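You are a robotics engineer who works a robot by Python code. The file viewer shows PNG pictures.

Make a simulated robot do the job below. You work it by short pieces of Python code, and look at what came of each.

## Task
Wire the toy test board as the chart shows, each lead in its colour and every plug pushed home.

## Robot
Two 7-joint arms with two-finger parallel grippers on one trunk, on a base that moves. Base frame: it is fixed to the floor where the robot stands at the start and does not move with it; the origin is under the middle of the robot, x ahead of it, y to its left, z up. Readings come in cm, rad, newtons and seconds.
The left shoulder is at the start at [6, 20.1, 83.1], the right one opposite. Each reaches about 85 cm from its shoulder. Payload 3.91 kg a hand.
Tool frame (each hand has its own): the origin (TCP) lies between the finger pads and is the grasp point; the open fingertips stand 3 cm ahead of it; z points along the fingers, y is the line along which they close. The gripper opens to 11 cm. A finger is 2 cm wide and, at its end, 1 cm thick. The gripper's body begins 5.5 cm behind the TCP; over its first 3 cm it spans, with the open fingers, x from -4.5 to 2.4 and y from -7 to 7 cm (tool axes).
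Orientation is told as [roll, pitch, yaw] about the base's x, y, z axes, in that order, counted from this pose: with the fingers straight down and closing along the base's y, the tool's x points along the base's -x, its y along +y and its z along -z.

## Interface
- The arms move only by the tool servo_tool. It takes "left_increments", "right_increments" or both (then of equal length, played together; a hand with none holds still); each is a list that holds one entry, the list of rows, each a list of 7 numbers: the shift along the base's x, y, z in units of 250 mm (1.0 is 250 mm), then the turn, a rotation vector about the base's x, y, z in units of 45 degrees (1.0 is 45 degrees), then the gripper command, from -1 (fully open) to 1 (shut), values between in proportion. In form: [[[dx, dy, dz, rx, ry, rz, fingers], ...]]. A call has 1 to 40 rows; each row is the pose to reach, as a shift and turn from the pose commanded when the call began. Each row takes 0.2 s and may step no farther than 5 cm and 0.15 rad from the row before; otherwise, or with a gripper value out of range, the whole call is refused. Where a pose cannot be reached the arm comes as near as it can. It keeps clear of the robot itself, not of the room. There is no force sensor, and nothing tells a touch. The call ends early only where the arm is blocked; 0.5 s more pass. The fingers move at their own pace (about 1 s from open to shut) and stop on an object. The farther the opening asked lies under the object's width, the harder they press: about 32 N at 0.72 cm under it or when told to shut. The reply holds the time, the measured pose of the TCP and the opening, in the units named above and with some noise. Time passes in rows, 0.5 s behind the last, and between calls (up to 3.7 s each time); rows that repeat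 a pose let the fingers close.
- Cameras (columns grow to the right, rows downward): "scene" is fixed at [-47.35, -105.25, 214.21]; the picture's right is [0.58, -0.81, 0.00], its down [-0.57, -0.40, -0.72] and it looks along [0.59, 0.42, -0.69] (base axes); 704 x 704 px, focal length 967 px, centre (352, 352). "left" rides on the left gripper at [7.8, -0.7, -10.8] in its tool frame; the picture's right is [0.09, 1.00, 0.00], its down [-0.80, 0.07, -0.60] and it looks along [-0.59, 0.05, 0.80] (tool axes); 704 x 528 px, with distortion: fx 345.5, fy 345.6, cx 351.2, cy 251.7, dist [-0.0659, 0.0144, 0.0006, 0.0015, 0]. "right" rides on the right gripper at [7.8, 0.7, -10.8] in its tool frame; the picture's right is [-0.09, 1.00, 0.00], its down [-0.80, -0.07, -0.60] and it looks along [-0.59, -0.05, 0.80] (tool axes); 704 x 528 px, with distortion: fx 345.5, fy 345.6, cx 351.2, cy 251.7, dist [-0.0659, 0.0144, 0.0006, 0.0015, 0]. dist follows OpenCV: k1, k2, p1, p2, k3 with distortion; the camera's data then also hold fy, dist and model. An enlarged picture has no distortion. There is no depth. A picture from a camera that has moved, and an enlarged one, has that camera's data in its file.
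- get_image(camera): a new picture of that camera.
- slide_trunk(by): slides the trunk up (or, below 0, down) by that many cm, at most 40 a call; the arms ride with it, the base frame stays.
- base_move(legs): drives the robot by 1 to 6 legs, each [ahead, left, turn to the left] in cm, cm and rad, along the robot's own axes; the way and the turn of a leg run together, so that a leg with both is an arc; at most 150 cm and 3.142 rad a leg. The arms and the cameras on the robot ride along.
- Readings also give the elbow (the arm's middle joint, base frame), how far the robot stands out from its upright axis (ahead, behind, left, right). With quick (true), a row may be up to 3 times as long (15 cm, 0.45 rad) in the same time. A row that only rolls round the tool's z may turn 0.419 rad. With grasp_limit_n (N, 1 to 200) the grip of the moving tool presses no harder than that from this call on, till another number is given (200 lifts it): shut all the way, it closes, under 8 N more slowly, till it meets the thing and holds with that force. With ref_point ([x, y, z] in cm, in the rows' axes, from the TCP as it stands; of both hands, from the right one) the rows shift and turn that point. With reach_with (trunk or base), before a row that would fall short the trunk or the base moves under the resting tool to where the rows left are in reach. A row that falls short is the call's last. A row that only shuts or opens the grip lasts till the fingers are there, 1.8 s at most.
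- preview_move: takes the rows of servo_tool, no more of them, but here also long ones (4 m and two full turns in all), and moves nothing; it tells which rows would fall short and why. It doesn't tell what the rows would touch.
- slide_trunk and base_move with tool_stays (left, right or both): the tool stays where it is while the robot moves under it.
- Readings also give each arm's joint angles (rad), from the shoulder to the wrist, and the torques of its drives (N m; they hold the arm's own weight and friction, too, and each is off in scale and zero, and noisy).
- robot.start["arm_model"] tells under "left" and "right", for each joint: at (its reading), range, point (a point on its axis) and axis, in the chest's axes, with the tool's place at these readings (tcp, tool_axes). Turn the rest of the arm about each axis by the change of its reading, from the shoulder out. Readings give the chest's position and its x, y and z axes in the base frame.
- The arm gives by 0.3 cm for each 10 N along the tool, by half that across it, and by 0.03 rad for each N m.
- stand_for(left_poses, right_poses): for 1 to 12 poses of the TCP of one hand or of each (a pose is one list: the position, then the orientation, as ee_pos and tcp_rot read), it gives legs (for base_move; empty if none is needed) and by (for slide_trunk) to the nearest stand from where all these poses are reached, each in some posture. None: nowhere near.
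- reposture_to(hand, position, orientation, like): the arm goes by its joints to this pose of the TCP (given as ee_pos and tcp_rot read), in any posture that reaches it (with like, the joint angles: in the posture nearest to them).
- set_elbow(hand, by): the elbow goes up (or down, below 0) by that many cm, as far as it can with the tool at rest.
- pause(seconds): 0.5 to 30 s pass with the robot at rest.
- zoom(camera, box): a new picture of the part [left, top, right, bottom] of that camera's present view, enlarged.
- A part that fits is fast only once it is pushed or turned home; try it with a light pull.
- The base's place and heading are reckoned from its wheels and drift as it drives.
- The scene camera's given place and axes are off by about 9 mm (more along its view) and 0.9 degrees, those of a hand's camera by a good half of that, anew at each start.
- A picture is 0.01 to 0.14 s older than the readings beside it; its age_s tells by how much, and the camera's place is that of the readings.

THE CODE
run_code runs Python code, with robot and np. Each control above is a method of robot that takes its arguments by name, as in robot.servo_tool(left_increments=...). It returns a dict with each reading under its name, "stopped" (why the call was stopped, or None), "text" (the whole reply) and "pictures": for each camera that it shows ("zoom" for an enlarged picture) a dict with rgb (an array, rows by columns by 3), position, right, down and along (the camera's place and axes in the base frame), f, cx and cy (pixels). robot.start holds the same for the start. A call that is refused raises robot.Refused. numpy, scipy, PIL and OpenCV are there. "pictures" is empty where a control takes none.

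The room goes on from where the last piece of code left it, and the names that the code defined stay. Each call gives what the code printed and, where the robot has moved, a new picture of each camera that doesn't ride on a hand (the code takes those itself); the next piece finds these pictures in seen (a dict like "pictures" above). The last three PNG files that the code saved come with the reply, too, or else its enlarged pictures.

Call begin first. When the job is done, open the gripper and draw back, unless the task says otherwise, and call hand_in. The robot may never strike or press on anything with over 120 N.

Request:
begin()

```text
The code runs in /workdir/runs/start0.
time: 0.0
left_ee_pos: [42.72, 12.74, 99.56]
left_tcp_rot: [0.0, 0.002, -0.001]
left_opening: 11.0
left_joint angles: [-0.469, 0.307, 0.031, 1.26, -0.319, 1.738, 0.473]
left_joint torques: [-4.24, -8.08, 2.58, -5.79, 0.12, 0.03, -0.12]
left_elbow: [14.67, 27.14, 114.94]
right_ee_pos: [39.4, -21.01, 93.13]
right_tcp_rot: [0.0, 0.001, -0.001]
right_opening: 10.98
right_joint angles: [-0.124, 0.11, 0.18, 1.607, -0.353, 1.536, 0.333]
right_joint torques: [-2.03, -4.81, 1.82, -6.16, 0.04, 0.01, -0.04]
right_elbow: [9.61, -31.4, 114.89]
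trunk travel left (down, up): [-27.5, 31.5]
robot x, y, heading: [-0.24, -0.03, -0.001]
stands out: [47.7, 28.7, 34.4, 38.4]
chest position: [0.17, -0.07, 83.15]
chest axes: [[1.0, 0.0, -0.0014], [0.0, 1.0, 0.0002], [0.0014, -0.0002, 1.0]]
at 0 s; pictures: scene
```

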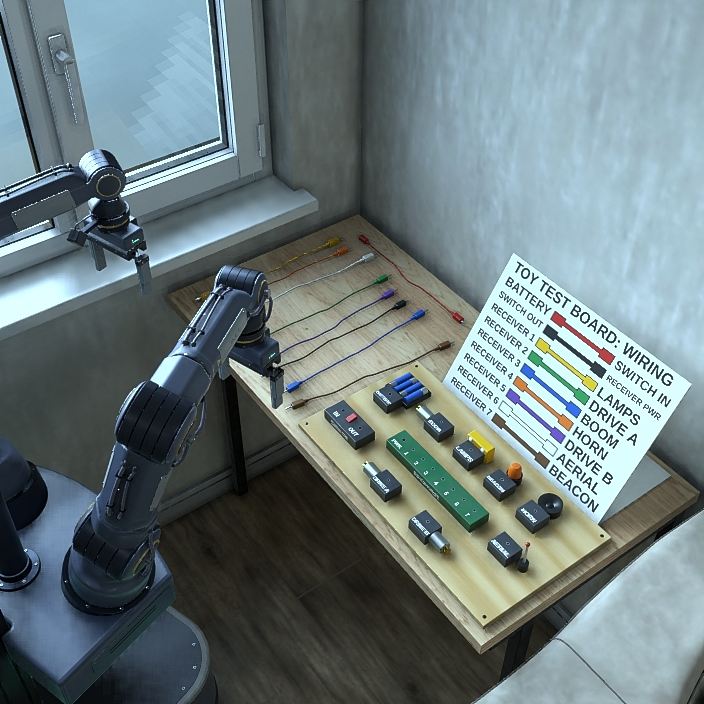

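```python
from PIL import Image
import json
print(robot.start.keys())
for k,v in robot.start.items():
    if k not in('pictures','text'): print(k,v)
p=robot.start['pictures']['scene']
print({k:v for k,v in p.items() if k!='rgb'})
def save(p,n): Image.fromarray(p['rgb']).save(n)
z=robot.zoom(camera='scene',box=[430,240,704,530]);save(z['pictures']['zoom'],'a.png')
z=robot.zoom(camera='scene',box=[290,350,620,660]);save(z['pictures']['zoom'],'b.png')
z=robot.zoom(camera='scene',box=[170,180,480,440]);save(z['pictures']['zoom'],'c.png')
```

```text
dict_keys(['stopped', 'text', 'time', 'left_ee_pos', 'left_tcp_rot', 'left_opening', 'left_joint angles', 'left_joint torques', 'left_elbow', 'right_ee_pos', 'right_tcp_rot', 'right_opening', 'right_joint angles', 'right_joint torques', 'right_elbow', 'trunk travel left (down, up)', 'robot x, y, heading', 'stands out', 'chest position', 'chest axes', 'pictures', 'arm_model'])
stopped None
time 0.0
left_ee_pos [42.72, 12.74, 99.56]
left_tcp_rot [0.0, 0.002, -0.001]
left_opening 11.0
left_joint angles [-0.469, 0.307, 0.031, 1.26, -0.319, 1.738, 0.473]
left_joint torques [-4.24, -8.08, 2.58, -5.79, 0.12, 0.03, -0.12]
left_elbow [14.67, 27.14, 114.94]
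right_ee_pos [39.4, -21.01, 93.13]
right_tcp_rot [0.0, 0.001, -0.001]
right_opening 10.98
right_joint angles [-0.124, 0.11, 0.18, 1.607, -0.353, 1.536, 0.333]
right_joint torques [-2.03, -4.81, 1.82, -6.16, 0.04, 0.01, -0.04]
right_elbow [9.61, -31.4, 114.89]
trunk travel left (down, up) [-27.5, 31.5]
robot x, y, heading [-0.24, -0.03, -0.001]
stands out [47.7, 28.7, 34.4, 38.4]
chest position [0.17, -0.07, 83.15]
chest axes [[1.0, 0.0, -0.0014], [0.0, 1.0, 0.0002], [0.0014, -0.0002, 1.0]]
arm_model {'left': {'at': [-0.46897, 0.30718, 0.03176, 1.26083, -0.32009, 1.73817, 0.47229], 'range': [[-2.25147, 2.25147], [-1.46608, 2.05949], [-2.56563, 2.56563], [0.03491, 2.6529], [-2.86234, 2.86234], [-2.00713, 2.00713], [-3.00197, 3.00197]], 'point': [[5.9, 14.64, -15.09], [5.88, 20.16, 0.03], [8.6, 22.17, 9.58], [14.95, 26.88, 31.89], [23.71, 22.4, 33.57], [42.33, 12.88, 37.14], [42.35, 12.88, 30.14]], 'axis': [[-0.0014, 0.3431, 0.9393], [0.4524, 0.8379, -0.3054], [-0.2683, -0.1987, -0.9426], [0.4791, 0.8214, -0.3095], [-0.8778, 0.4486, -0.1683], [0.455, 0.8905, 0.0006], [-0.0019, 0.0003, 1.0]], 'slides': [False, False, False, False, False, False, False], 'tcp': [42.37, 12.87, 16.64], 'tool_axes': [[-1.0, 0.0, -0.0019], [0.0, 1.0, -0.0003], [0.0019, -0.0003, -1.0]]}, 'right': {'at': [-0.12322, 0.10961, 0.1789, 1.60815, -0.35325, 1.53606, 0.33406], 'range': [[-2.25147, 2.25147], [-1.46608, 2.05949], [-2.56563, 2.56563], [0.03491, 2.6529], [-2.86234, 2.86234], [-2.00713, 2.00713], [-3.00197, 3.00197]], 'point': [[5.9, -14.61, -15.08], [5.88, -20.12, 0.04], [6.97, -23.45, 9.55], [9.5, -31.21, 31.76], [18.93, -27.94, 31.43], [38.96, -20.98, 30.73], [38.97, -20.98, 23.73]], 'axis': [[0.0014, 0.3427, -0.9395], [-0.1234, 0.9323, 0.3399], [0.1071, -0.328, 0.9386], [-0.2971, 0.8903, 0.3451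], [0.9442, 0.3278, -0.033], [-0.328, 0.9447, -0.0007], [0.0019, -0.0001, -1.0]], 'slides': [False, False, False, False, False, False, False], 'tcp': [39.0, -20.98, 10.23], 'tool_axes': [[-1.0, -0.0001, -0.0019], [-0.0001, 1.0, -0.0001], [0.0019, -0.0001, -1.0]]}}
{'position': array([ -47.35, -105.25,  214.21]), 'right': array([ 0.5794, -0.815 ,  0.    ]), 'down': array([-0.5652, -0.4018, -0.7205]), 'along': array([ 0.5872,  0.4175, -0.6935]), 'f': 967.1, 'cx': 352.0, 'cy': 352.0, 'age_s': 0.103}
at 0 s; pictures: a.png, b.png, c.png
```

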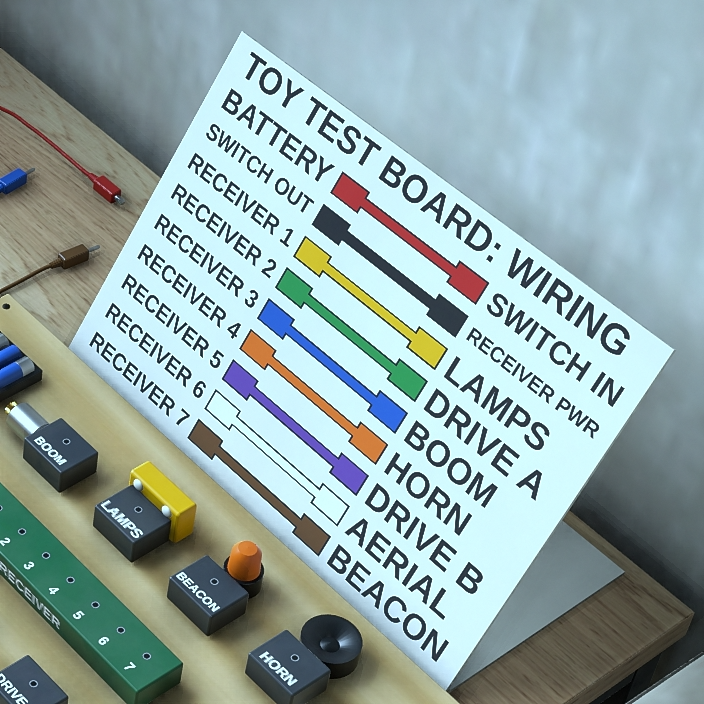

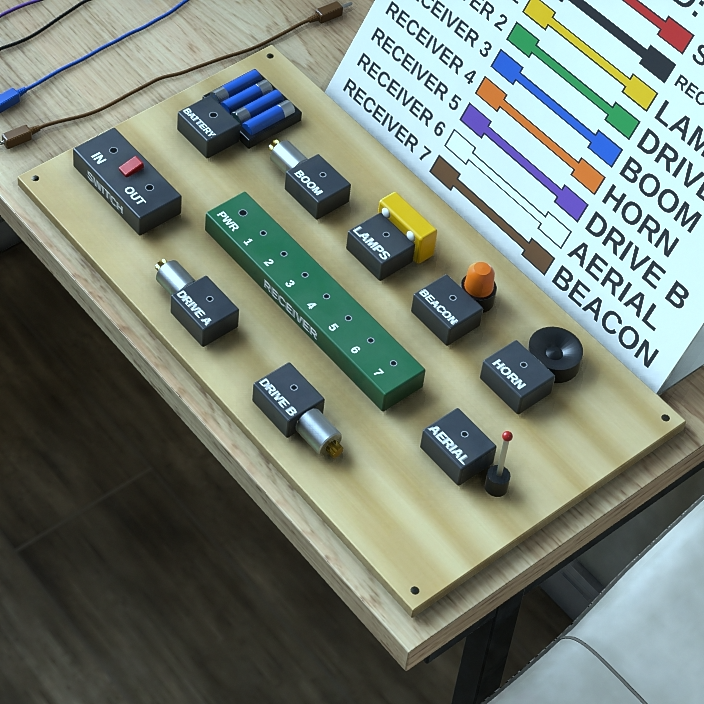

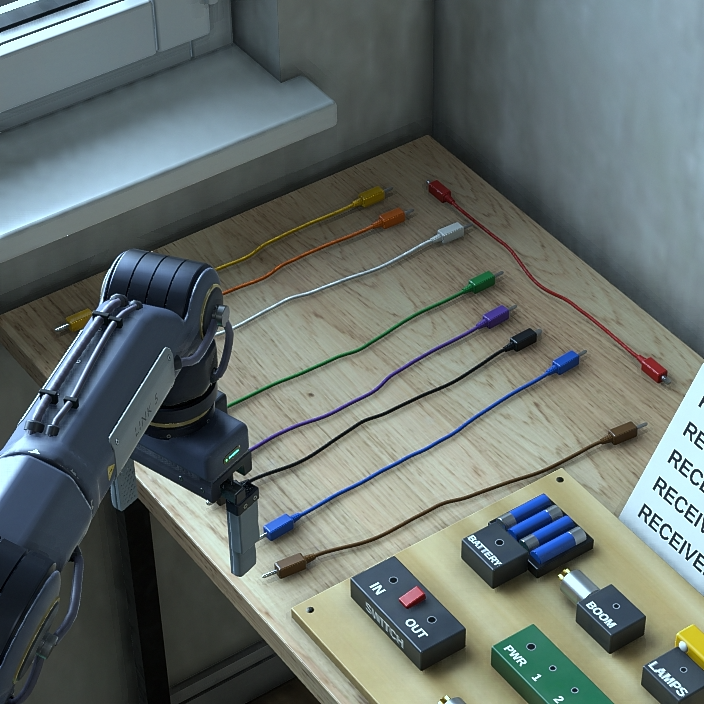

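```python
L=robot.get_image(camera='left');R=robot.get_image(camera='right')
print(L['text'])
pl=L['pictures']['left'];pr=R['pictures']['right']
print({k:v for k,v in pl.items() if k!='rgb'});print({k:v for k,v in pr.items() if k!='rgb'})
save(pl,'a.png');save(pr,'b.png')
z=robot.zoom(camera='scene',box=[280,370,360,450]);save(z['pictures']['zoom'],'c.png')
print({k:v for k,v in z['pictures']['zoom'].items() if k!='rgb'})
```

```text
taken
{'position': array([ 34.88,  12.24, 110.4 ]), 'right': array([-0.0878,  0.9961,  0.0014]), 'down': array([0.8016, 0.0698, 0.5938]), 'along': array([ 0.5914,  0.0533, -0.8046]), 'f': 345.5, 'cx': 351.2, 'cy': 251.7, 'fy': 345.6, 'dist': array([-0.0659,  0.0144,  0.0006,  0.0015,  0.    ]), 'model': 'radial', 'age_s': 0.116}
{'position': array([ 31.44, -20.18, 103.93]), 'right': array([0.0887, 0.996 , 0.0012]), 'down': array([ 0.8022, -0.0721,  0.5927]), 'along': array([ 0.5904, -0.0515, -0.8054]), 'f': 345.5, 'cx': 351.2, 'cy': 251.7, 'fy': 345.6, 'dist': array([-0.0659,  0.0144,  0.0006,  0.0015,  0.    ]), 'model': 'radial', 'age_s': 0.119}
{'position': array([ -47.35, -105.25,  214.21]), 'right': array([ 0.5794, -0.815 ,  0.    ]), 'down': array([-0.5652, -0.4018, -0.7205]), 'along': array([ 0.5872,  0.4175, -0.6935]), 'f': 8510.6, 'cx': 633.6, 'cy': -158.4, 'age_s': 0.103}
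at 0 s; pictures: a.png, b.png, c.png
```

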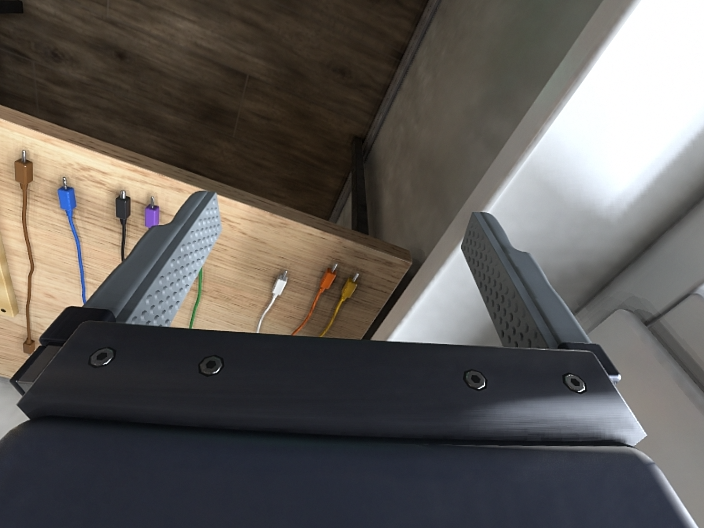

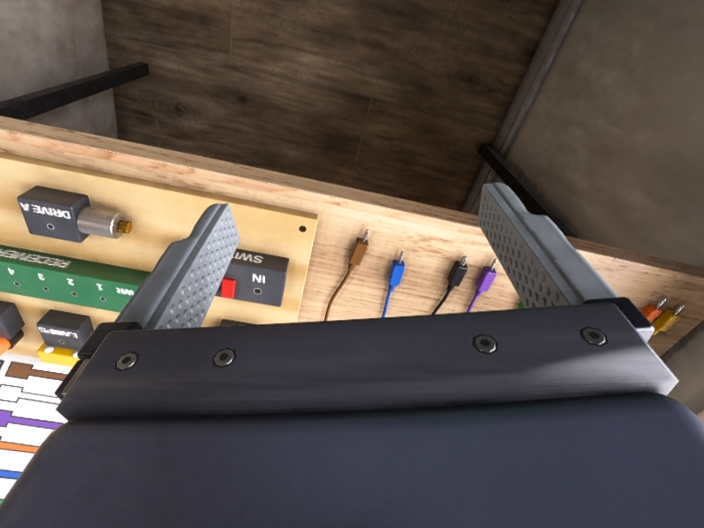

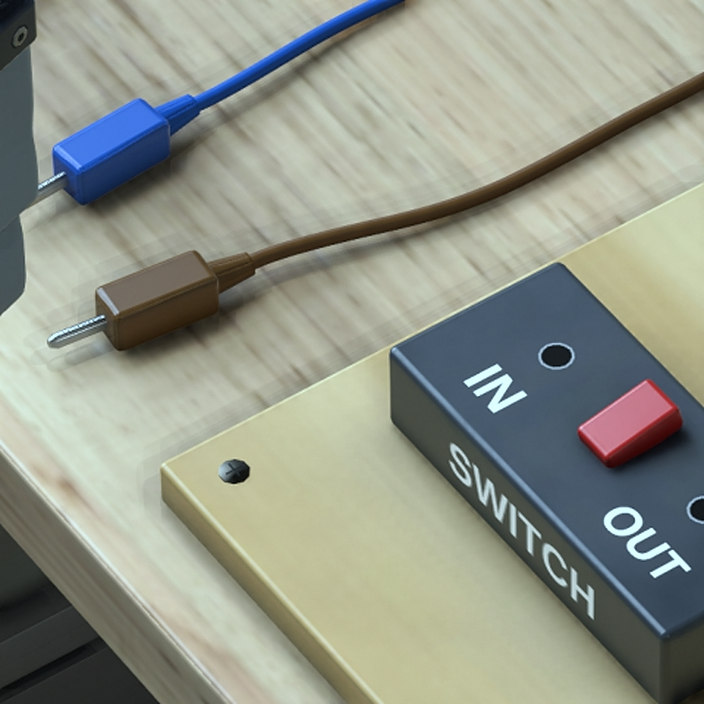

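```python
import cv2
from scipy.spatial.transform import Rotation as Rot
np.set_printoptions(precision=3,suppress=True,linewidth=160)
def ray(p,u,v):
    if 'dist' in p and p.get('dist') is not None:
        K=np.array([[p['f'],0,p['cx']],[0,p.get('fy',p['f']),p['cy']],[0,0,1]])
        x,y=cv2.undistortPoints(np.array([[[u,v]]],float),K,np.array(p['dist']))[0,0]
    else:
        x=(u-p['cx'])/p['f'];y=(v-p['cy'])/p.get('fy',p['f'])
    d=x*np.array(p['right'])+y*np.array(p['down'])+np.array(p['along'])
    return np.array(p['position'],float),d/np.linalg.norm(d)
def onz(p,u,v,z):
    o,d=ray(p,u,v);return o+d*(z-o[2])/d[2]
def tri(obs):
    A=np.zeros((3,3));b=np.zeros(3);rs=[ray(*o) for o in obs]
    for o,d in rs:
        M=np.eye(3)-np.outer(d,d);A+=M;b+=M@o
    X=np.linalg.solve(A,b)
    return X,[round(float(np.linalg.norm(np.cross(X-o,d))),2) for o,d in rs]
def proj(p,X):
    X=np.atleast_2d(X)-np.array(p['position'])
    x=X@np.array(p['right']);y=X@np.array(p['down']);z=X@np.array(p['along'])
    x=x/z;y=y/z
    if 'dist' in p and p.get('dist') is not None:
        k1,k2,p1,p2,k3=p['dist'];r2=x*x+y*y;k=1+k1*r2+k2*r2*r2
        x,y=x*k+2*p1*x*y+p2*(r2+2*x*x),y*k+p1*(r2+2*y*y)+2*p2*x*y
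    return np.stack([p['f']*x+p['cx'],p.get('fy',p['f'])*y+p['cy']],1).squeeze()
ps=robot.start['pictures']['scene']
print('brown',tri([(pl,24,171),(pr,359,253),(ps,298,404)]),tri([(pl,24,171),(pr,359,253)]))
print('blue',tri([(pl,67,198),(pr,397,273),(ps,293,386)]),tri([(pl,67,198),(pr,397,273)]))
print('yellow',tri([(pl,349,289),(pr,667,319),(ps,204,298)]),tri([(pl,349,289),(pr,667,319)]))
print('IN',tri([(pr,258,291),(ps,343.2,410.4)]))
print('screw',tri([(pr,302.5,229),(ps,306.6,423.5)]))
```

```text
brown (array([ 51.747, -21.701,  76.42 ]), [0.38, 0.52, 0.47]) (array([ 51.385, -21.186,  77.299]), [0.17, 0.17])
blue (array([ 54.742, -17.995,  76.54 ]), [0.33, 0.54, 0.41]) (array([ 54.303, -17.569,  77.293]), [0.22, 0.22])
yellow (array([64.873, 14.561, 76.74 ]), [0.64, 0.47, 0.78]) (array([64.775, 14.731, 77.231]), [0.37, 0.37])
IN (array([ 53.684, -31.455,  78.652]), [0.22, 0.22])
screw (array([ 48.695, -26.364,  75.983]), [0.1, 0.1])
at 0 s; pictures: none, as the robot has not moved
```

```python
for n,(u,v) in dict(fl=(167,294),fr=(480,652),bl=(360,214),br=(698,493),chartBL=(443,380),chartBR=(598,525)).items():
    print(n,onz(ps,u,v,75))
def ortho(p,x0,x1,y0,y1,z,s=8):
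    W=int((y1-y0)*s);H=int((x1-x0)*s)
    yy,xx=np.meshgrid(y1-np.arange(W)/s,x1-np.arange(H)/s)
    P=np.stack([xx.ravel(),yy.ravel(),np.full(xx.size,z)],1)
    uv=proj(p,P).reshape(H,W,2).astype(np.float32)
    im=cv2.remap(p['rgb'],uv[...,0],uv[...,1],cv2.INTER_LINEAR)
    for x in range(int(np.ceil(x0/10))*10,int(x1)+1,10):
        r=int((x1-x)*s);cv2.line(im,(0,r),(W,r),(255,0,0),1);cv2.putText(im,str(x),(2,r-2),0,0.45,(255,255,0),1)
    for y in range(int(np.ceil(y0/10))*10,int(y1)+1,10):
        c=int((y1-y)*s);cv2.line(im,(c,0),(c,H),(255,0,0),1);cv2.putText(im,str(y),(c+2,12),0,0.45,(255,255,0),1)
    return im
z=robot.zoom(camera='scene',box=[150,150,704,704])['pictures']['zoom']
Image.fromarray(ortho(z,20,120,-110,40,75.5,8)).save('a.png')
```

```text
fl [61.884 22.659 75.   ]
fr [ 26.818 -77.167  75.   ]
bl [111.175   5.067  75.   ]
br [ 76.788 -93.511  75.   ]
chartBL [ 74.515 -41.102  75.   ]
chartBR [ 59.882 -81.837  75.   ]
at 0 s; pictures: a.png
```

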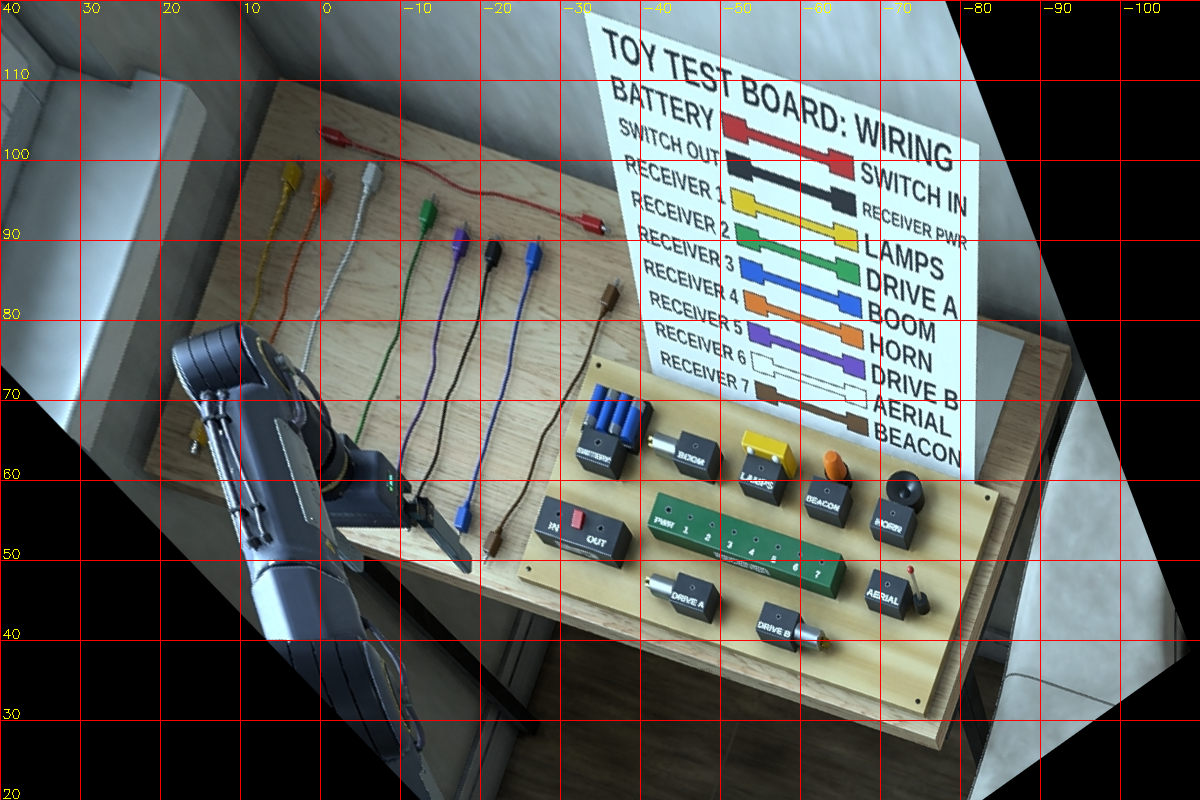

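```python
import time,datetime
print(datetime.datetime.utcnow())
TH=np.radians(-19.4)
RT=Rot.from_euler('z',TH).as_matrix()   # table frame -> base frame
def toT(X): return np.asarray(X)@RT
def toB(X): return np.asarray(X)@RT.T
for n,(u,v) in dict(fl=(167,294),fr=(480,652),bl=(360,214),br=(698,493),chartBL=(443,380),chartBR=(598,525)).items():
    print(n,toT(onz(ps,u,v,75.3)))
# sill edge: plane through left camera and edge line, met by scene rays
o,d1=ray(pl,385,342);_,d2=ray(pl,602,0);n=np.cross(d1,d2)
for uv in [(318,211),(150,277),(0,338)]:
    a,b=ray(ps,*uv);t=((o-a)@n)/(b@n);print('sill',toT(a+t*b))
# chart top: plane of unknown lean; left edge should be at constant v
for uv,v0 in [((514,253),toT(onz(ps,443,380,75.3))[1]),((692,385),toT(onz(ps,598,525,75.3))[1])]:
    a,b=ray(ps,*uv);a=toT(a);b=toT(b);print('chart top',a+b*(v0-a[1])/b[1])
rs=[robot.pause(seconds=0.5) for i in range(6)]
for k in ['left_ee_pos','left_tcp_rot','left_joint angles','left_joint torques','left_opening','robot x, y, heading','chest position']:
    print(k,np.mean([r[k] for r in rs],0),np.std([r[k] for r in rs],0))
z=robot.zoom(camera='scene',box=[50,140,170,300]);save(z['pictures']['zoom'],'a.png')
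z=robot.zoom(camera='scene',box=[190,260,340,410]);save(z['pictures']['zoom'],'b.png')
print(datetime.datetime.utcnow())
```

```text
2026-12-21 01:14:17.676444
fl [50.713 41.59  75.3  ]
fr [ 50.796 -63.988  75.3  ]
bl [102.936  41.37   75.3  ]
br [103.245 -62.809  75.3  ]
chartBL [ 83.735 -14.235  75.3  ]
chartBR [ 83.464 -57.424  75.3  ]
sill [95.36  48.414 75.192]
sill [47.094 40.274 82.754]
sill [13.278 35.091 87.134]
chart top [ 98.878 -14.235 100.731]
chart top [ 98.399 -57.424 101.522]
left_ee_pos [42.68  12.742 99.6  ] [0.    0.004 0.   ]
left_tcp_rot [ 0.     0.002 -0.001] [0. 0. 0.]
left_joint angles [-0.469  0.307  0.031  1.26  -0.319  1.74   0.473] [0. 0. 0. 0. 0. 0. 0.]
left_joint torques [-4.118 -7.833  2.292 -5.797  0.097  0.04  -0.12 ] [0.089 0.083 0.05  0.054 0.014 0.015 0.012]
left_opening 11.0 0.0
robot x, y, heading [-0.24  -0.03  -0.001] [0. 0. 0.]
chest position [ 0.17 -0.07 83.15] [0. 0. 0.]
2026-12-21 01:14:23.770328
at 3 s; pictures: scene, a.png, b.png
```

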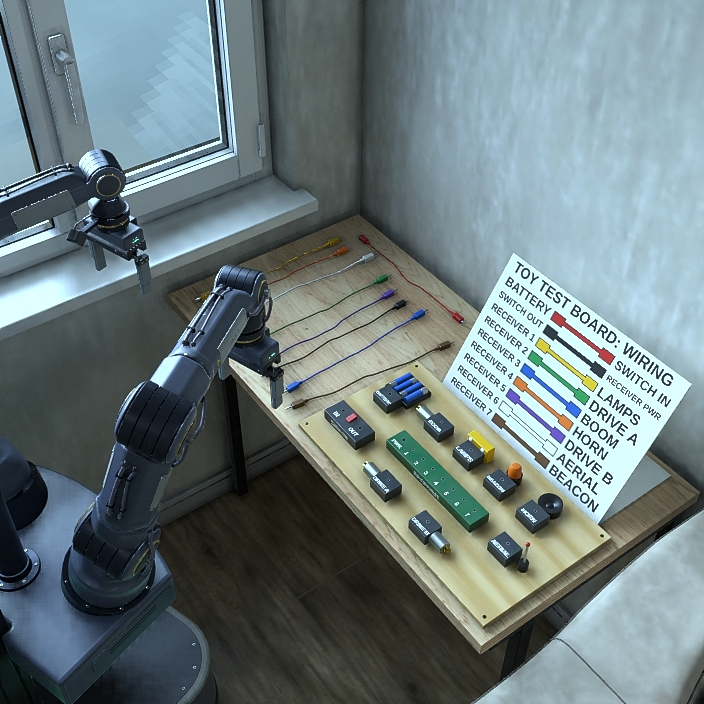

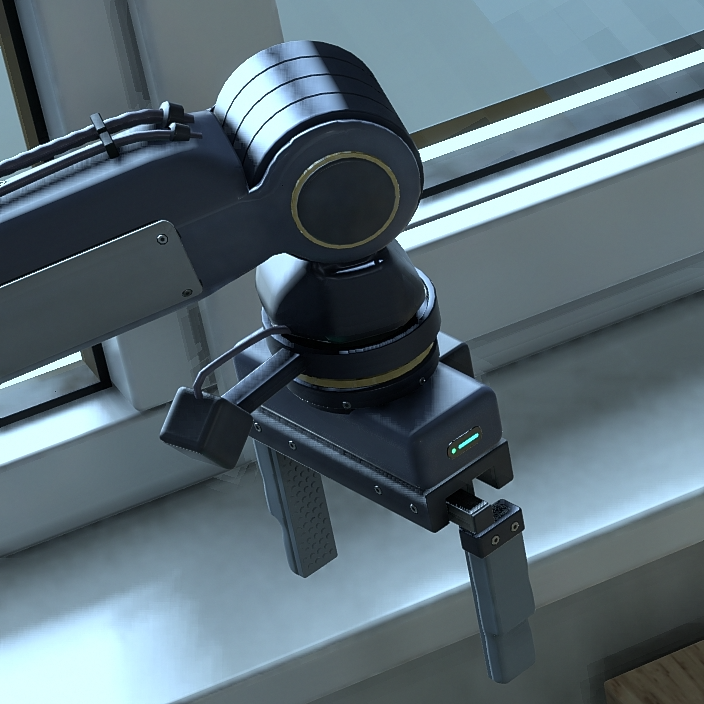

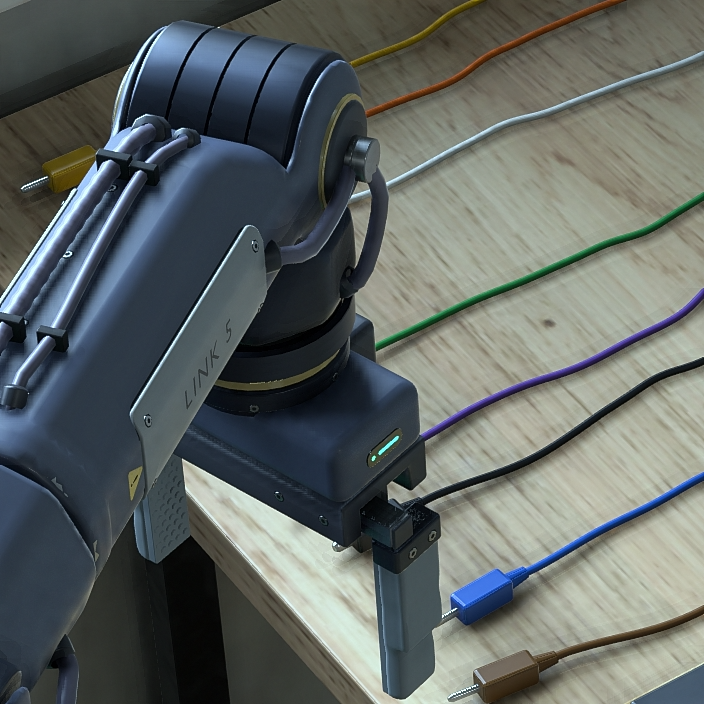

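```python
R0=np.diag([-1.,1,-1])
S=rs[-1]
G={'left':-1.0,'right':-1.0}
def upd(r):
    global S
    if 'left_ee_pos' in r: S=r
    if r.get('stopped'): print('STOPPED:',r['stopped'])
    return r
def poseB(h,s=None):
    s=s or S
    return np.array(s[h+'_ee_pos']),Rot.from_euler('xyz',s[h+'_tcp_rot']).as_matrix()@R0
def pose(h,s=None):
    p,R=poseB(h,s);return toT(p),RT.T@R
def gw(w): return float(np.clip(1-2*w/11,-1,1))
def Rtool(yaw=0,pitch=0,roll=0):
    # table frame. pitch>0: fingers point forward(away from camera side); yaw about z; roll about tool z
    return Rot.from_euler('z',yaw,degrees=True).as_matrix()@Rot.from_euler('y',-pitch,degrees=True).as_matrix()@R0@Rot.from_euler('z',roll,degrees=True).as_matrix()
def rows_for(h,wps,step=3.0,astep=0.11,n=None):
    p0,Ra=pose(h);out=[];pp,Rp=p0,Ra
    for p,R in wps:
        p=np.array(p,float)
        rv=Rot.from_matrix(R@Rp.T).as_rotvec()
        k=n or max(1,int(np.ceil(max(np.linalg.norm(p-pp)/step,np.linalg.norm(rv)/astep))))
        for i in range(1,k+1):
            out.append((pp+(p-pp)*i/k,Rot.from_rotvec(rv*i/k).as_matrix()@Rp))
        pp,Rp=p,R
    return out
def enc(p0,Ra,path,g):
    return [[*map(float,toB(p-p0)/25),*map(float,toB(Rot.from_matrix(R@Ra.T).as_rotvec())/(np.pi/4)),g] for p,R in path]
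def play(paths,**kw):
    n=max(len(v) for v in paths.values())
    paths={h:v+[v[-1]]*(n-len(v)) for h,v in paths.items()}
    st={h:pose(h) for h in paths}
    for i in range(0,n,40):
        a={h+'_increments':[enc(*st[h],v[i:i+40],G[h])] for h,v in paths.items()}
        r=upd(robot.servo_tool(**a,**kw))
        if r.get('stopped'): print(r['text'][:600]);return False
        st={h:v[min(i+39,n-1)] for h,v in paths.items()}
    ok=True
    for h,v in paths.items():
        p,R=pose(h);e=np.linalg.norm(p-v[-1][0]);ea=Rot.from_matrix(R@v[-1][1].T).magnitude()
        if e>0.4 or ea>0.03: print('off target',h,p-v[-1][0],ea,r['text'][:400]);ok=False
    return ok
def move(h,p=None,R=None,step=3.0,astep=0.11,**kw):
    p0,Ra=pose(h)
    return play({h:rows_for(h,[(p0 if p is None else p,Ra if R is None else R)],step,astep)},**kw)
def grip(h,w,n=1,**kw):
    G[h]=gw(w)
    r=upd(robot.servo_tool(**{h+'_increments':[[[0,0,0,0,0,0,G[h]]]*n]},**kw));return r[h+'_opening']
def baseT():
    x,y,a=S['robot x, y, heading'];t=toT([x,y,0]);return np.array([t[0],t[1],a-TH])
def drive(u,v,a=0.,**kw):
    b=baseT();d=np.array([u,v])-b[:2];c,s=np.cos(b[2]),np.sin(b[2])
    legs=[]
    if np.linalg.norm(d)>0.05: legs.append([float(c*d[0]+s*d[1]),float(-s*d[0]+c*d[1]),0.])
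    if abs(a-b[2])>0.01: legs.append([0.,0.,float(a-b[2])])
    return upd(robot.base_move(legs=legs,**kw))
def camT(p):
    q=dict(p)
    for k in('position','right','down','along'): q[k]=toT(p[k])
    return q
def show():
    for h in('left','right'):
        p,R=pose(h);print(h,p,'z',R[:,2],'x',R[:,0],'open',S[h+'_opening'],'q',S[h+'_joint angles'],'elb',toT(S[h+'_elbow']))
    print('base',baseT(),'chest z',S['chest position'][2],'t',S['time'])
upd(robot.slide_trunk(by=8))
upd(robot.base_move(legs=[[0,0,float(TH)]]))
drive(12,-24)
show();print(S['text'])
```

```text
left [ 55.133 -11.086 107.6  ] z [-0.002  0.    -1.   ] x [-1.     0.002  0.002] open 11.0 q [-0.473, 0.309, 0.026, 1.258, -0.318, 1.74, 0.471] elb [ 27.241   2.967 122.93 ]
right [ 51.662 -44.793 101.08 ] z [-0.003 -0.001 -1.   ] x [-1.     0.     0.003] open 10.98 q [-0.12, 0.11, 0.182, 1.607, -0.353, 1.538, 0.333] elb [ 22.105 -54.672 122.72 ]
base [ 12.099 -23.729  -0.002] chest z 90.96 t 8.3
time: 8.3
left_ee_pos: [48.32, -28.77, 107.6]
left_tcp_rot: [0.0, 0.002, -0.341]
left_opening: 11.0
left_joint angles: [-0.473, 0.309, 0.026, 1.258, -0.318, 1.74, 0.471]
left_joint torques: [-3.94, -7.6, 2.38, -6.05, 0.1, 0.08, -0.15]
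left_elbow: [26.68, -6.25, 122.93]
right_ee_pos: [33.85, -59.41, 101.08]
right_tcp_rot: [-0.001, 0.003, -0.339]
right_opening: 10.98
right_joint angles: [-0.12, 0.11, 0.182, 1.607, -0.353, 1.538, 0.333]
right_joint torques: [-1.92, -4.82, 1.89, -6.21, 0.0, 0.08, -0.02]
right_elbow: [2.69, -58.91, 122.72]
trunk travel left (down, up): [-35.5, 23.5]
robot x, y, heading: [3.53, -26.4, -0.341]
stands out: [47.8, 28.7, 34.3, 38.4]
chest position: [3.81, -26.52, 90.96]
chest axes: [[0.9426, -0.3339, -0.0016], [0.3339, 0.9426, 0.0004], [0.0014, -0.0009, 1.0]]
at 8 s; pictures: scene
```

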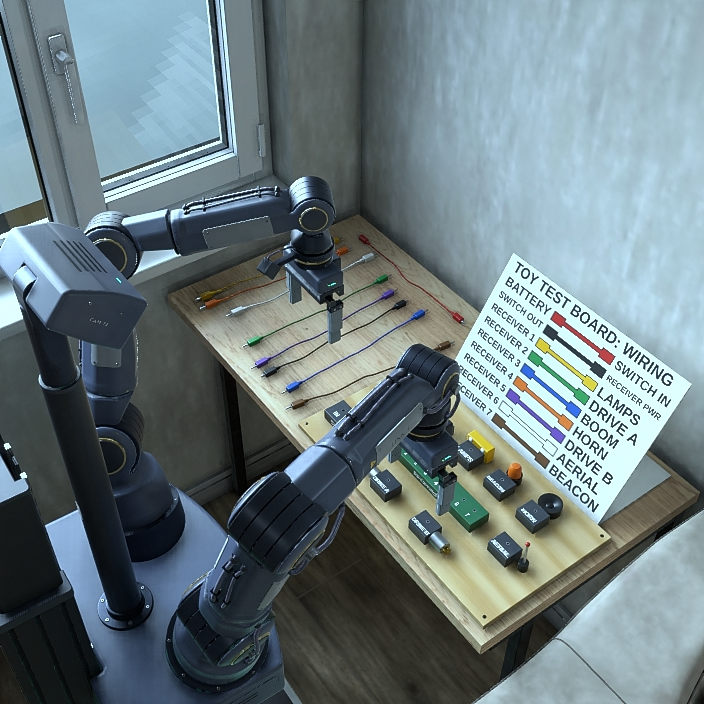

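```python
def shot(h,box=None):
    r=robot.zoom(camera=h,box=[float(b) for b in box]) if box is not None else robot.get_image(camera=h)
    p=camT(r['pictures']['zoom' if box is not None else h]);p['cam']=h
    if h!='scene': p['tool']=pose(h)
    return p
move('left',[52,0,107],Rtool())
move('right',[66,-35,101],Rtool(0,-10))
show()
p=shot('right');save(p,'a.png')
q=shot('right',[250,100,450,300]);save(q,'b.png')
print({k:v for k,v in p.items() if k!='rgb'});print({k:v for k,v in q.items() if k!='rgb'},q['rgb'].shape)
```

```text
left [ 52.038   0.111 106.91 ] z [-0.002  0.    -1.   ] x [-1.     0.002  0.002] open 11.0 q [-0.314, 0.099, -0.056, 1.412, -0.337, 1.716, 0.225] elb [ 21.65    7.253 123.04 ]
right [ 66.095 -35.109 101.04 ] z [-0.171  0.001 -0.985] x [-0.985  0.001  0.171] open 10.98 q [-0.276, 0.759, 0.185, 0.789, -0.386, 1.895, 0.389] elb [ 40.578 -46.375 116.51 ]
base [ 12.095 -23.719  -0.002] chest z 91.05 t 12.4
{'position': array([ 60.31 , -34.369, 112.91 ]), 'right': array([ 0.089,  0.996, -0.015]), 'down': array([ 0.892, -0.073,  0.446]), 'along': array([ 0.443, -0.053, -0.895]), 'f': 345.5, 'cx': 351.2, 'cy': 251.7, 'fy': 345.6, 'dist': array([-0.066,  0.014,  0.001,  0.002,  0.   ]), 'model': 'radial', 'age_s': 0.123, 'cam': 'right', 'tool': (array([ 66.095, -35.109, 101.04 ]), array([[-0.985,  0.002, -0.171],
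       [ 0.001,  1.   ,  0.001],
       [ 0.171,  0.001, -0.985]]))}
{'position': array([ 60.31 , -34.369, 112.91 ]), 'right': array([ 0.089,  0.996, -0.015]), 'down': array([ 0.892, -0.073,  0.446]), 'along': array([ 0.443, -0.053, -0.895]), 'f': 891.8, 'cx': 355.7, 'cy': 399.3, 'age_s': 0.123, 'cam': 'right', 'tool': (array([ 66.095, -35.109, 101.04 ]), array([[-0.985,  0.002, -0.171],
       [ 0.001,  1.   ,  0.001],
       [ 0.171,  0.001, -0.985]]))} (525, 704, 3)
at 12 s; pictures: scene, a.png, b.png
```

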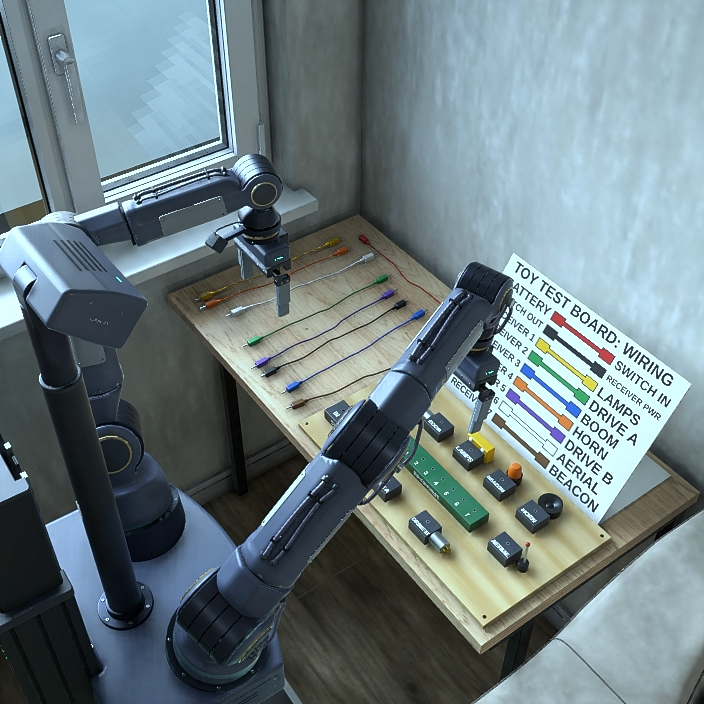

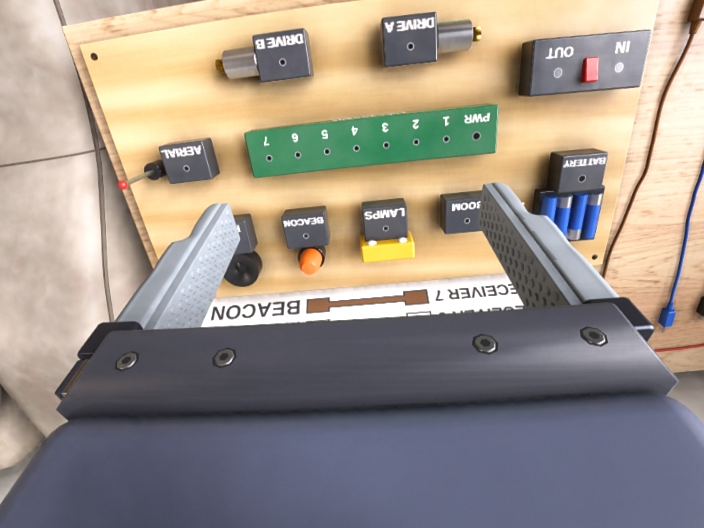

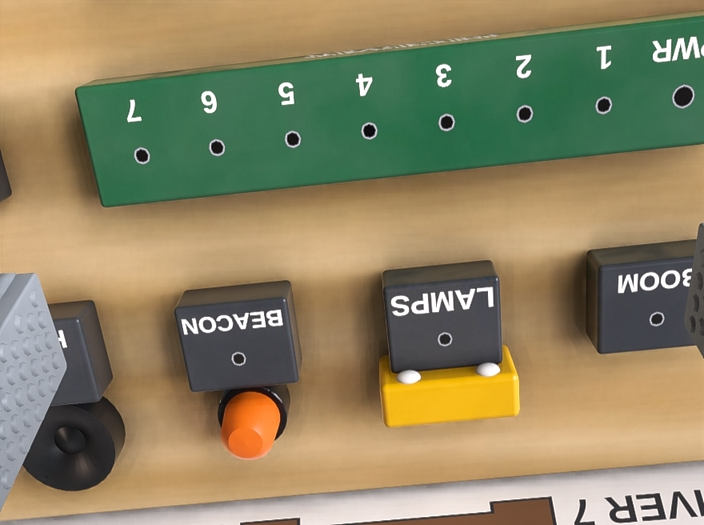

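```python
def zat(h,uv,k=6):
    W,H=(704,704) if h=='scene' else (704,528)
    w,hh=W/k/2,H/k/2
    u=float(np.clip(uv[0],w,W-w));v=float(np.clip(uv[1],hh,H-hh))
    return shot(h,[u-w,v-hh,u+w,v+hh])
t=time.time()
a=zat('right',(450,138));print(time.time()-t,a['f'],a['cx'],a['cy'],a['rgb'].shape);save(a,'a.png')
b=zat('right',(590,70));save(b,'b.png')
SOCK0=dict(PWR=(476.5,136),R1=(446,139),R2=(416,142.5),R3=(386,145.5),R4=(357,148.5),R5=(327.5,152),R6=(298,155),R7=(269,158),IN=(619,67),OUT=(558,73),BATTERY=(581.5,178.5),BOOM=(467.5,221),LAMPS=(385.5,228.5),BEACON=(305.5,235.5),AERIAL=(187,168.5),DRIVEA=(410,46),DRIVEB=(282.5,62))
SK={k:onz(p,*v,79.3) for k,v in SOCK0.items()}
for k,v in SK.items(): print(k,v)
```

```text
1.404299020767212 1972.9 -223.4 924.1 (525, 704, 3)
PWR [ 65.811 -23.568  79.3  ]
R1 [ 65.871 -26.428  79.3  ]
R2 [ 65.972 -29.247  79.3  ]
R3 [ 66.018 -32.08   79.3  ]
R4 [ 66.063 -34.838  79.3  ]
R5 [ 66.141 -37.676  79.3  ]
R6 [ 66.164 -40.544  79.3  ]
R7 [ 66.183 -43.404  79.3  ]
IN [ 60.697 -11.2    79.3  ]
OUT [ 60.862 -16.62   79.3  ]
BATTERY [ 70.669 -12.732  79.3  ]
BOOM [ 74.364 -23.967  79.3  ]
LAMPS [ 74.519 -32.526  79.3  ]
BEACON [ 74.617 -41.047  79.3  ]
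AERIAL [ 66.384 -51.843  79.3  ]
DRIVEA [ 57.831 -29.636  79.3  ]
DRIVEB [ 58.05  -40.699  79.3  ]
at 12 s; pictures: a.png, b.png
```

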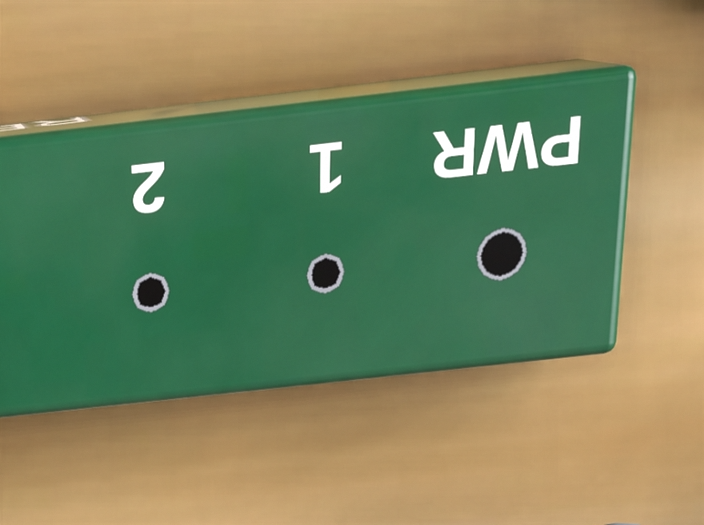

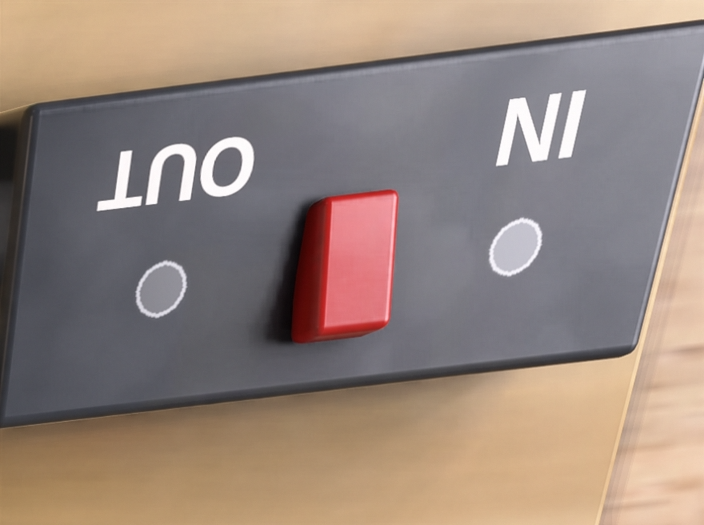

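```python
BIG={'PWR','IN','OUT','BATTERY'}
CAL={'left':np.zeros(6),'right':np.zeros(6),'scene':np.zeros(6)}
def cor(p,c=None):
    c=CAL[p['cam']] if c is None else c
    M=np.stack([p['right'],p['down'],p['along']],1);U,_,Vt=np.linalg.svd(M);M=U@Vt
    q=dict(p);q['position']=p['position']+M@c[:3];M=M@Rot.from_rotvec(c[3:]).as_matrix()
    q['right'],q['down'],q['along']=M.T;return q
def patch(p,C,half,s=80,e1=(1,0,0),e2=(0,1,0),half2=None):
    n=int(half*s);m=int((half2 or half)*s)
    a,b=np.meshgrid(np.arange(-n,n+1)/s,np.arange(-m,m+1)/s,indexing='ij')
    P=np.array(C)[None]-a.reshape(-1,1)*np.array(e1)-b.reshape(-1,1)*np.array(e2)
    uv=proj(p,P).reshape(2*n+1,2*m+1,2).astype(np.float32)
    return cv2.remap(p['rgb'],uv[...,0],uv[...,1],cv2.INTER_CUBIC,borderMode=cv2.BORDER_CONSTANT),uv
def ringT(r,s):
    n=int((r+0.13)*s);a,b=np.meshgrid(np.arange(-n,n+1)/s,np.arange(-n,n+1)/s);d=np.hypot(a,b)
    return np.exp(-((d-r)/0.04)**2).astype(np.float32),n
def findsock(p,name,C=None,search=0.9,s=80):
    q=cor(p);C=SK[name] if C is None else C
    r=0.355 if name in BIG else 0.265
    T,n=ringT(r,s);half=search+r+0.15
    c=proj(q,C);H,W=p['rgb'].shape[:2]
    if (C-q['position'])@q['along']<3 or not(10<c[0]<W-10 and 10<c[1]<H-10): return None
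    im,uv=patch(q,C,half,s);g=im.astype(np.float32).min(2)
    m=cv2.matchTemplate(g,T,cv2.TM_CCOEFF_NORMED);i,j=np.unravel_index(m.argmax(),m.shape)
    if not(0<i<m.shape[0]-1 and 0<j<m.shape[1]-1): return None
    di=(m[i-1,j]-m[i+1,j])/(2*(m[i-1,j]-2*m[i,j]+m[i+1,j]));dj=(m[i,j-1]-m[i,j+1])/(2*(m[i,j-1]-2*m[i,j]+m[i,j+1]))
    N=(im.shape[0]-1)/2
    X=C-np.array([(i+di+n-N)/s,(j+dj+n-N)/s,0])
    return X,proj(q,X),float(m[i,j])
SK['HORN']=np.array([74.7,-49.6,79.3])
for k in SK:
    for nm,im in(('a',a),('b',b),('q',q)):
        r=findsock(im,k)
        if r: print(k,nm,r)
```

```text
PWR a (array([ 65.817, -23.583,  79.3  ]), array([501.279, 253.769]), 0.8860914707183838)
PWR q (array([ 65.81 , -23.596,  79.3  ]), array([682.919,  96.114]), 0.9141773581504822)
R1 a (array([ 65.872, -26.405,  79.3  ]), array([325.034, 273.082]), 0.9391510486602783)
R1 q (array([ 65.865, -26.417,  79.3  ]), array([603.273, 104.855]), 0.9509097337722778)
R2 a (array([ 65.925, -29.234,  79.3  ]), array([150.265, 292.101]), 0.9511830806732178)
R2 q (array([ 65.918, -29.244,  79.3  ]), array([524.339, 113.443]), 0.9624385237693787)
R3 q (array([ 65.973, -32.071,  79.3  ]), array([446.235, 122.007]), 0.9611071944236755)
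R4 q (array([ 66.028, -34.901,  79.3  ]), array([368.886, 130.46 ]), 0.9471158385276794)
R5 q (array([ 66.083, -37.73 ,  79.3  ]), array([292.377, 138.84 ]), 0.9356135129928589)
R6 q (array([ 66.139, -40.564,  79.3  ]), array([216.557, 147.172]), 0.9383963346481323)
R7 q (array([ 66.192, -43.396,  79.3  ]), array([141.574, 155.338]), 0.9386472105979919)
IN b (array([ 60.739, -11.201,  79.3  ]), array([514.978, 246.772]), 0.6842836737632751)
OUT b (array([ 60.841, -16.638,  79.3  ]), array([160.766, 288.928]), 0.8279498219490051)
BOOM q (array([ 74.323, -24.025,  79.3  ]), array([656.462, 318.603]), 0.9458788633346558)
LAMPS q (array([ 74.497, -32.516,  79.3  ]), array([444.522, 338.844]), 0.9294185638427734)
BEACON q (array([ 74.664, -41.022,  79.3  ]), array([238.269, 358.402]), 0.9416434168815613)
HORN q (array([ 74.443, -49.117,  79.3  ]), array([ 45.178, 368.24 ]), 0.3229953944683075)
at 12 s; pictures: none, as the robot has not moved
```

```python
AM=robot.start['arm_model']
def chestT(s=None):
    s=s or S
    return toT(s['chest position']),RT.T@np.array(s['chest axes']).T
def fk(h,q,ch=None,full=False):
    m=AM[h];R=np.eye(3);t=np.zeros(3);pts=[];axs=[]
    for i in range(7):
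        a=np.array(m['axis'][i]);a=a/np.linalg.norm(a);c=np.array(m['point'][i])
        pts.append(R@c+t);axs.append(R@a)
        Ri=Rot.from_rotvec(a*(q[i]-m['at'][i])).as_matrix()
        t=R@(c-Ri@c)+t;R=R@Ri
    p=R@np.array(m['tcp'])+t;Rr=R@np.array(m['tool_axes']).T
    cp,cR=ch or chestT()
    if full: return cR@p+cp,cR@Rr,np.array(pts)@cR.T+cp,np.array(axs)@cR.T
    return cR@p+cp,cR@Rr
for h in G:
    p_,R_=fk(h,S[h+'_joint angles']);print(p_-pose(h)[0],Rot.from_matrix(R_@pose(h)[1].T).as_rotvec())
OBS=[]
def collect(h,tag,thr=0.75):
    n=0
    for box in([20,0,360,255],[344,0,684,255],[182,80,522,335]):
        im=shot(h,box);meta={k:v for k,v in im.items() if k!='rgb'}
        for k in SK:
            r=findsock(im,k,search=1.2)
            if r and r[2]>thr: OBS.append(dict(p=meta,k=k,uv=r[1],tag=tag,h=h,sc=r[2]));n+=1
    print(tag,h,n,pose(h)[0],S[h+'_joint angles'])
collect('right','r0')
for i,(pp,yw,pt) in enumerate([([66,-45,93],0,0),([64,-40,91],35,10),([66,-38,92],60,30),([62,-36,90],0,38),([62,-28,92],-30,20),([66,-22,93],0,0)]):
    move('right',pp,Rtool(yw,pt));upd(robot.pause(seconds=0.5));collect('right','r%d'%(i+1))
```

```text
[-0.358  0.174  0.069] [ 0.    -0.001  0.003]
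[-0.216  0.155  0.174] [-0.001 -0.001  0.002]
r0 right 28 [ 66.095 -35.109 101.04 ] [-0.276, 0.759, 0.185, 0.789, -0.386, 1.895, 0.389]
r1 right 20 [ 65.818 -45.162  93.08 ] [-0.047, 0.548, 0.147, 1.264, -0.422, 1.415, 0.258]
r2 right 20 [ 64.099 -39.798  91.01 ] [0.0, 0.464, 0.288, 1.52, -0.45, 1.129, -0.202]
r3 right 15 [ 66.087 -38.038  92.06 ] [0.283, 0.463, 0.513, 1.55, -0.19, 0.918, -0.848]
r4 right 25 [ 61.776 -36.121  89.86 ] [-0.475, 0.298, -0.106, 2.011, -1.089, 0.536, 1.147]
r5 right 24 [ 61.999 -27.816  91.98 ] [-0.614, 0.574, -0.03, 1.538, -0.648, 1.145, 1.367]
r6 right 20 [ 66.118 -22.05   93.09 ] [-0.456, 0.852, 0.173, 1.005, -0.426, 1.504, 0.656]
at 27 s; pictures: scene, 059_zoom.png, 060_zoom.png, 061_zoom.png
```

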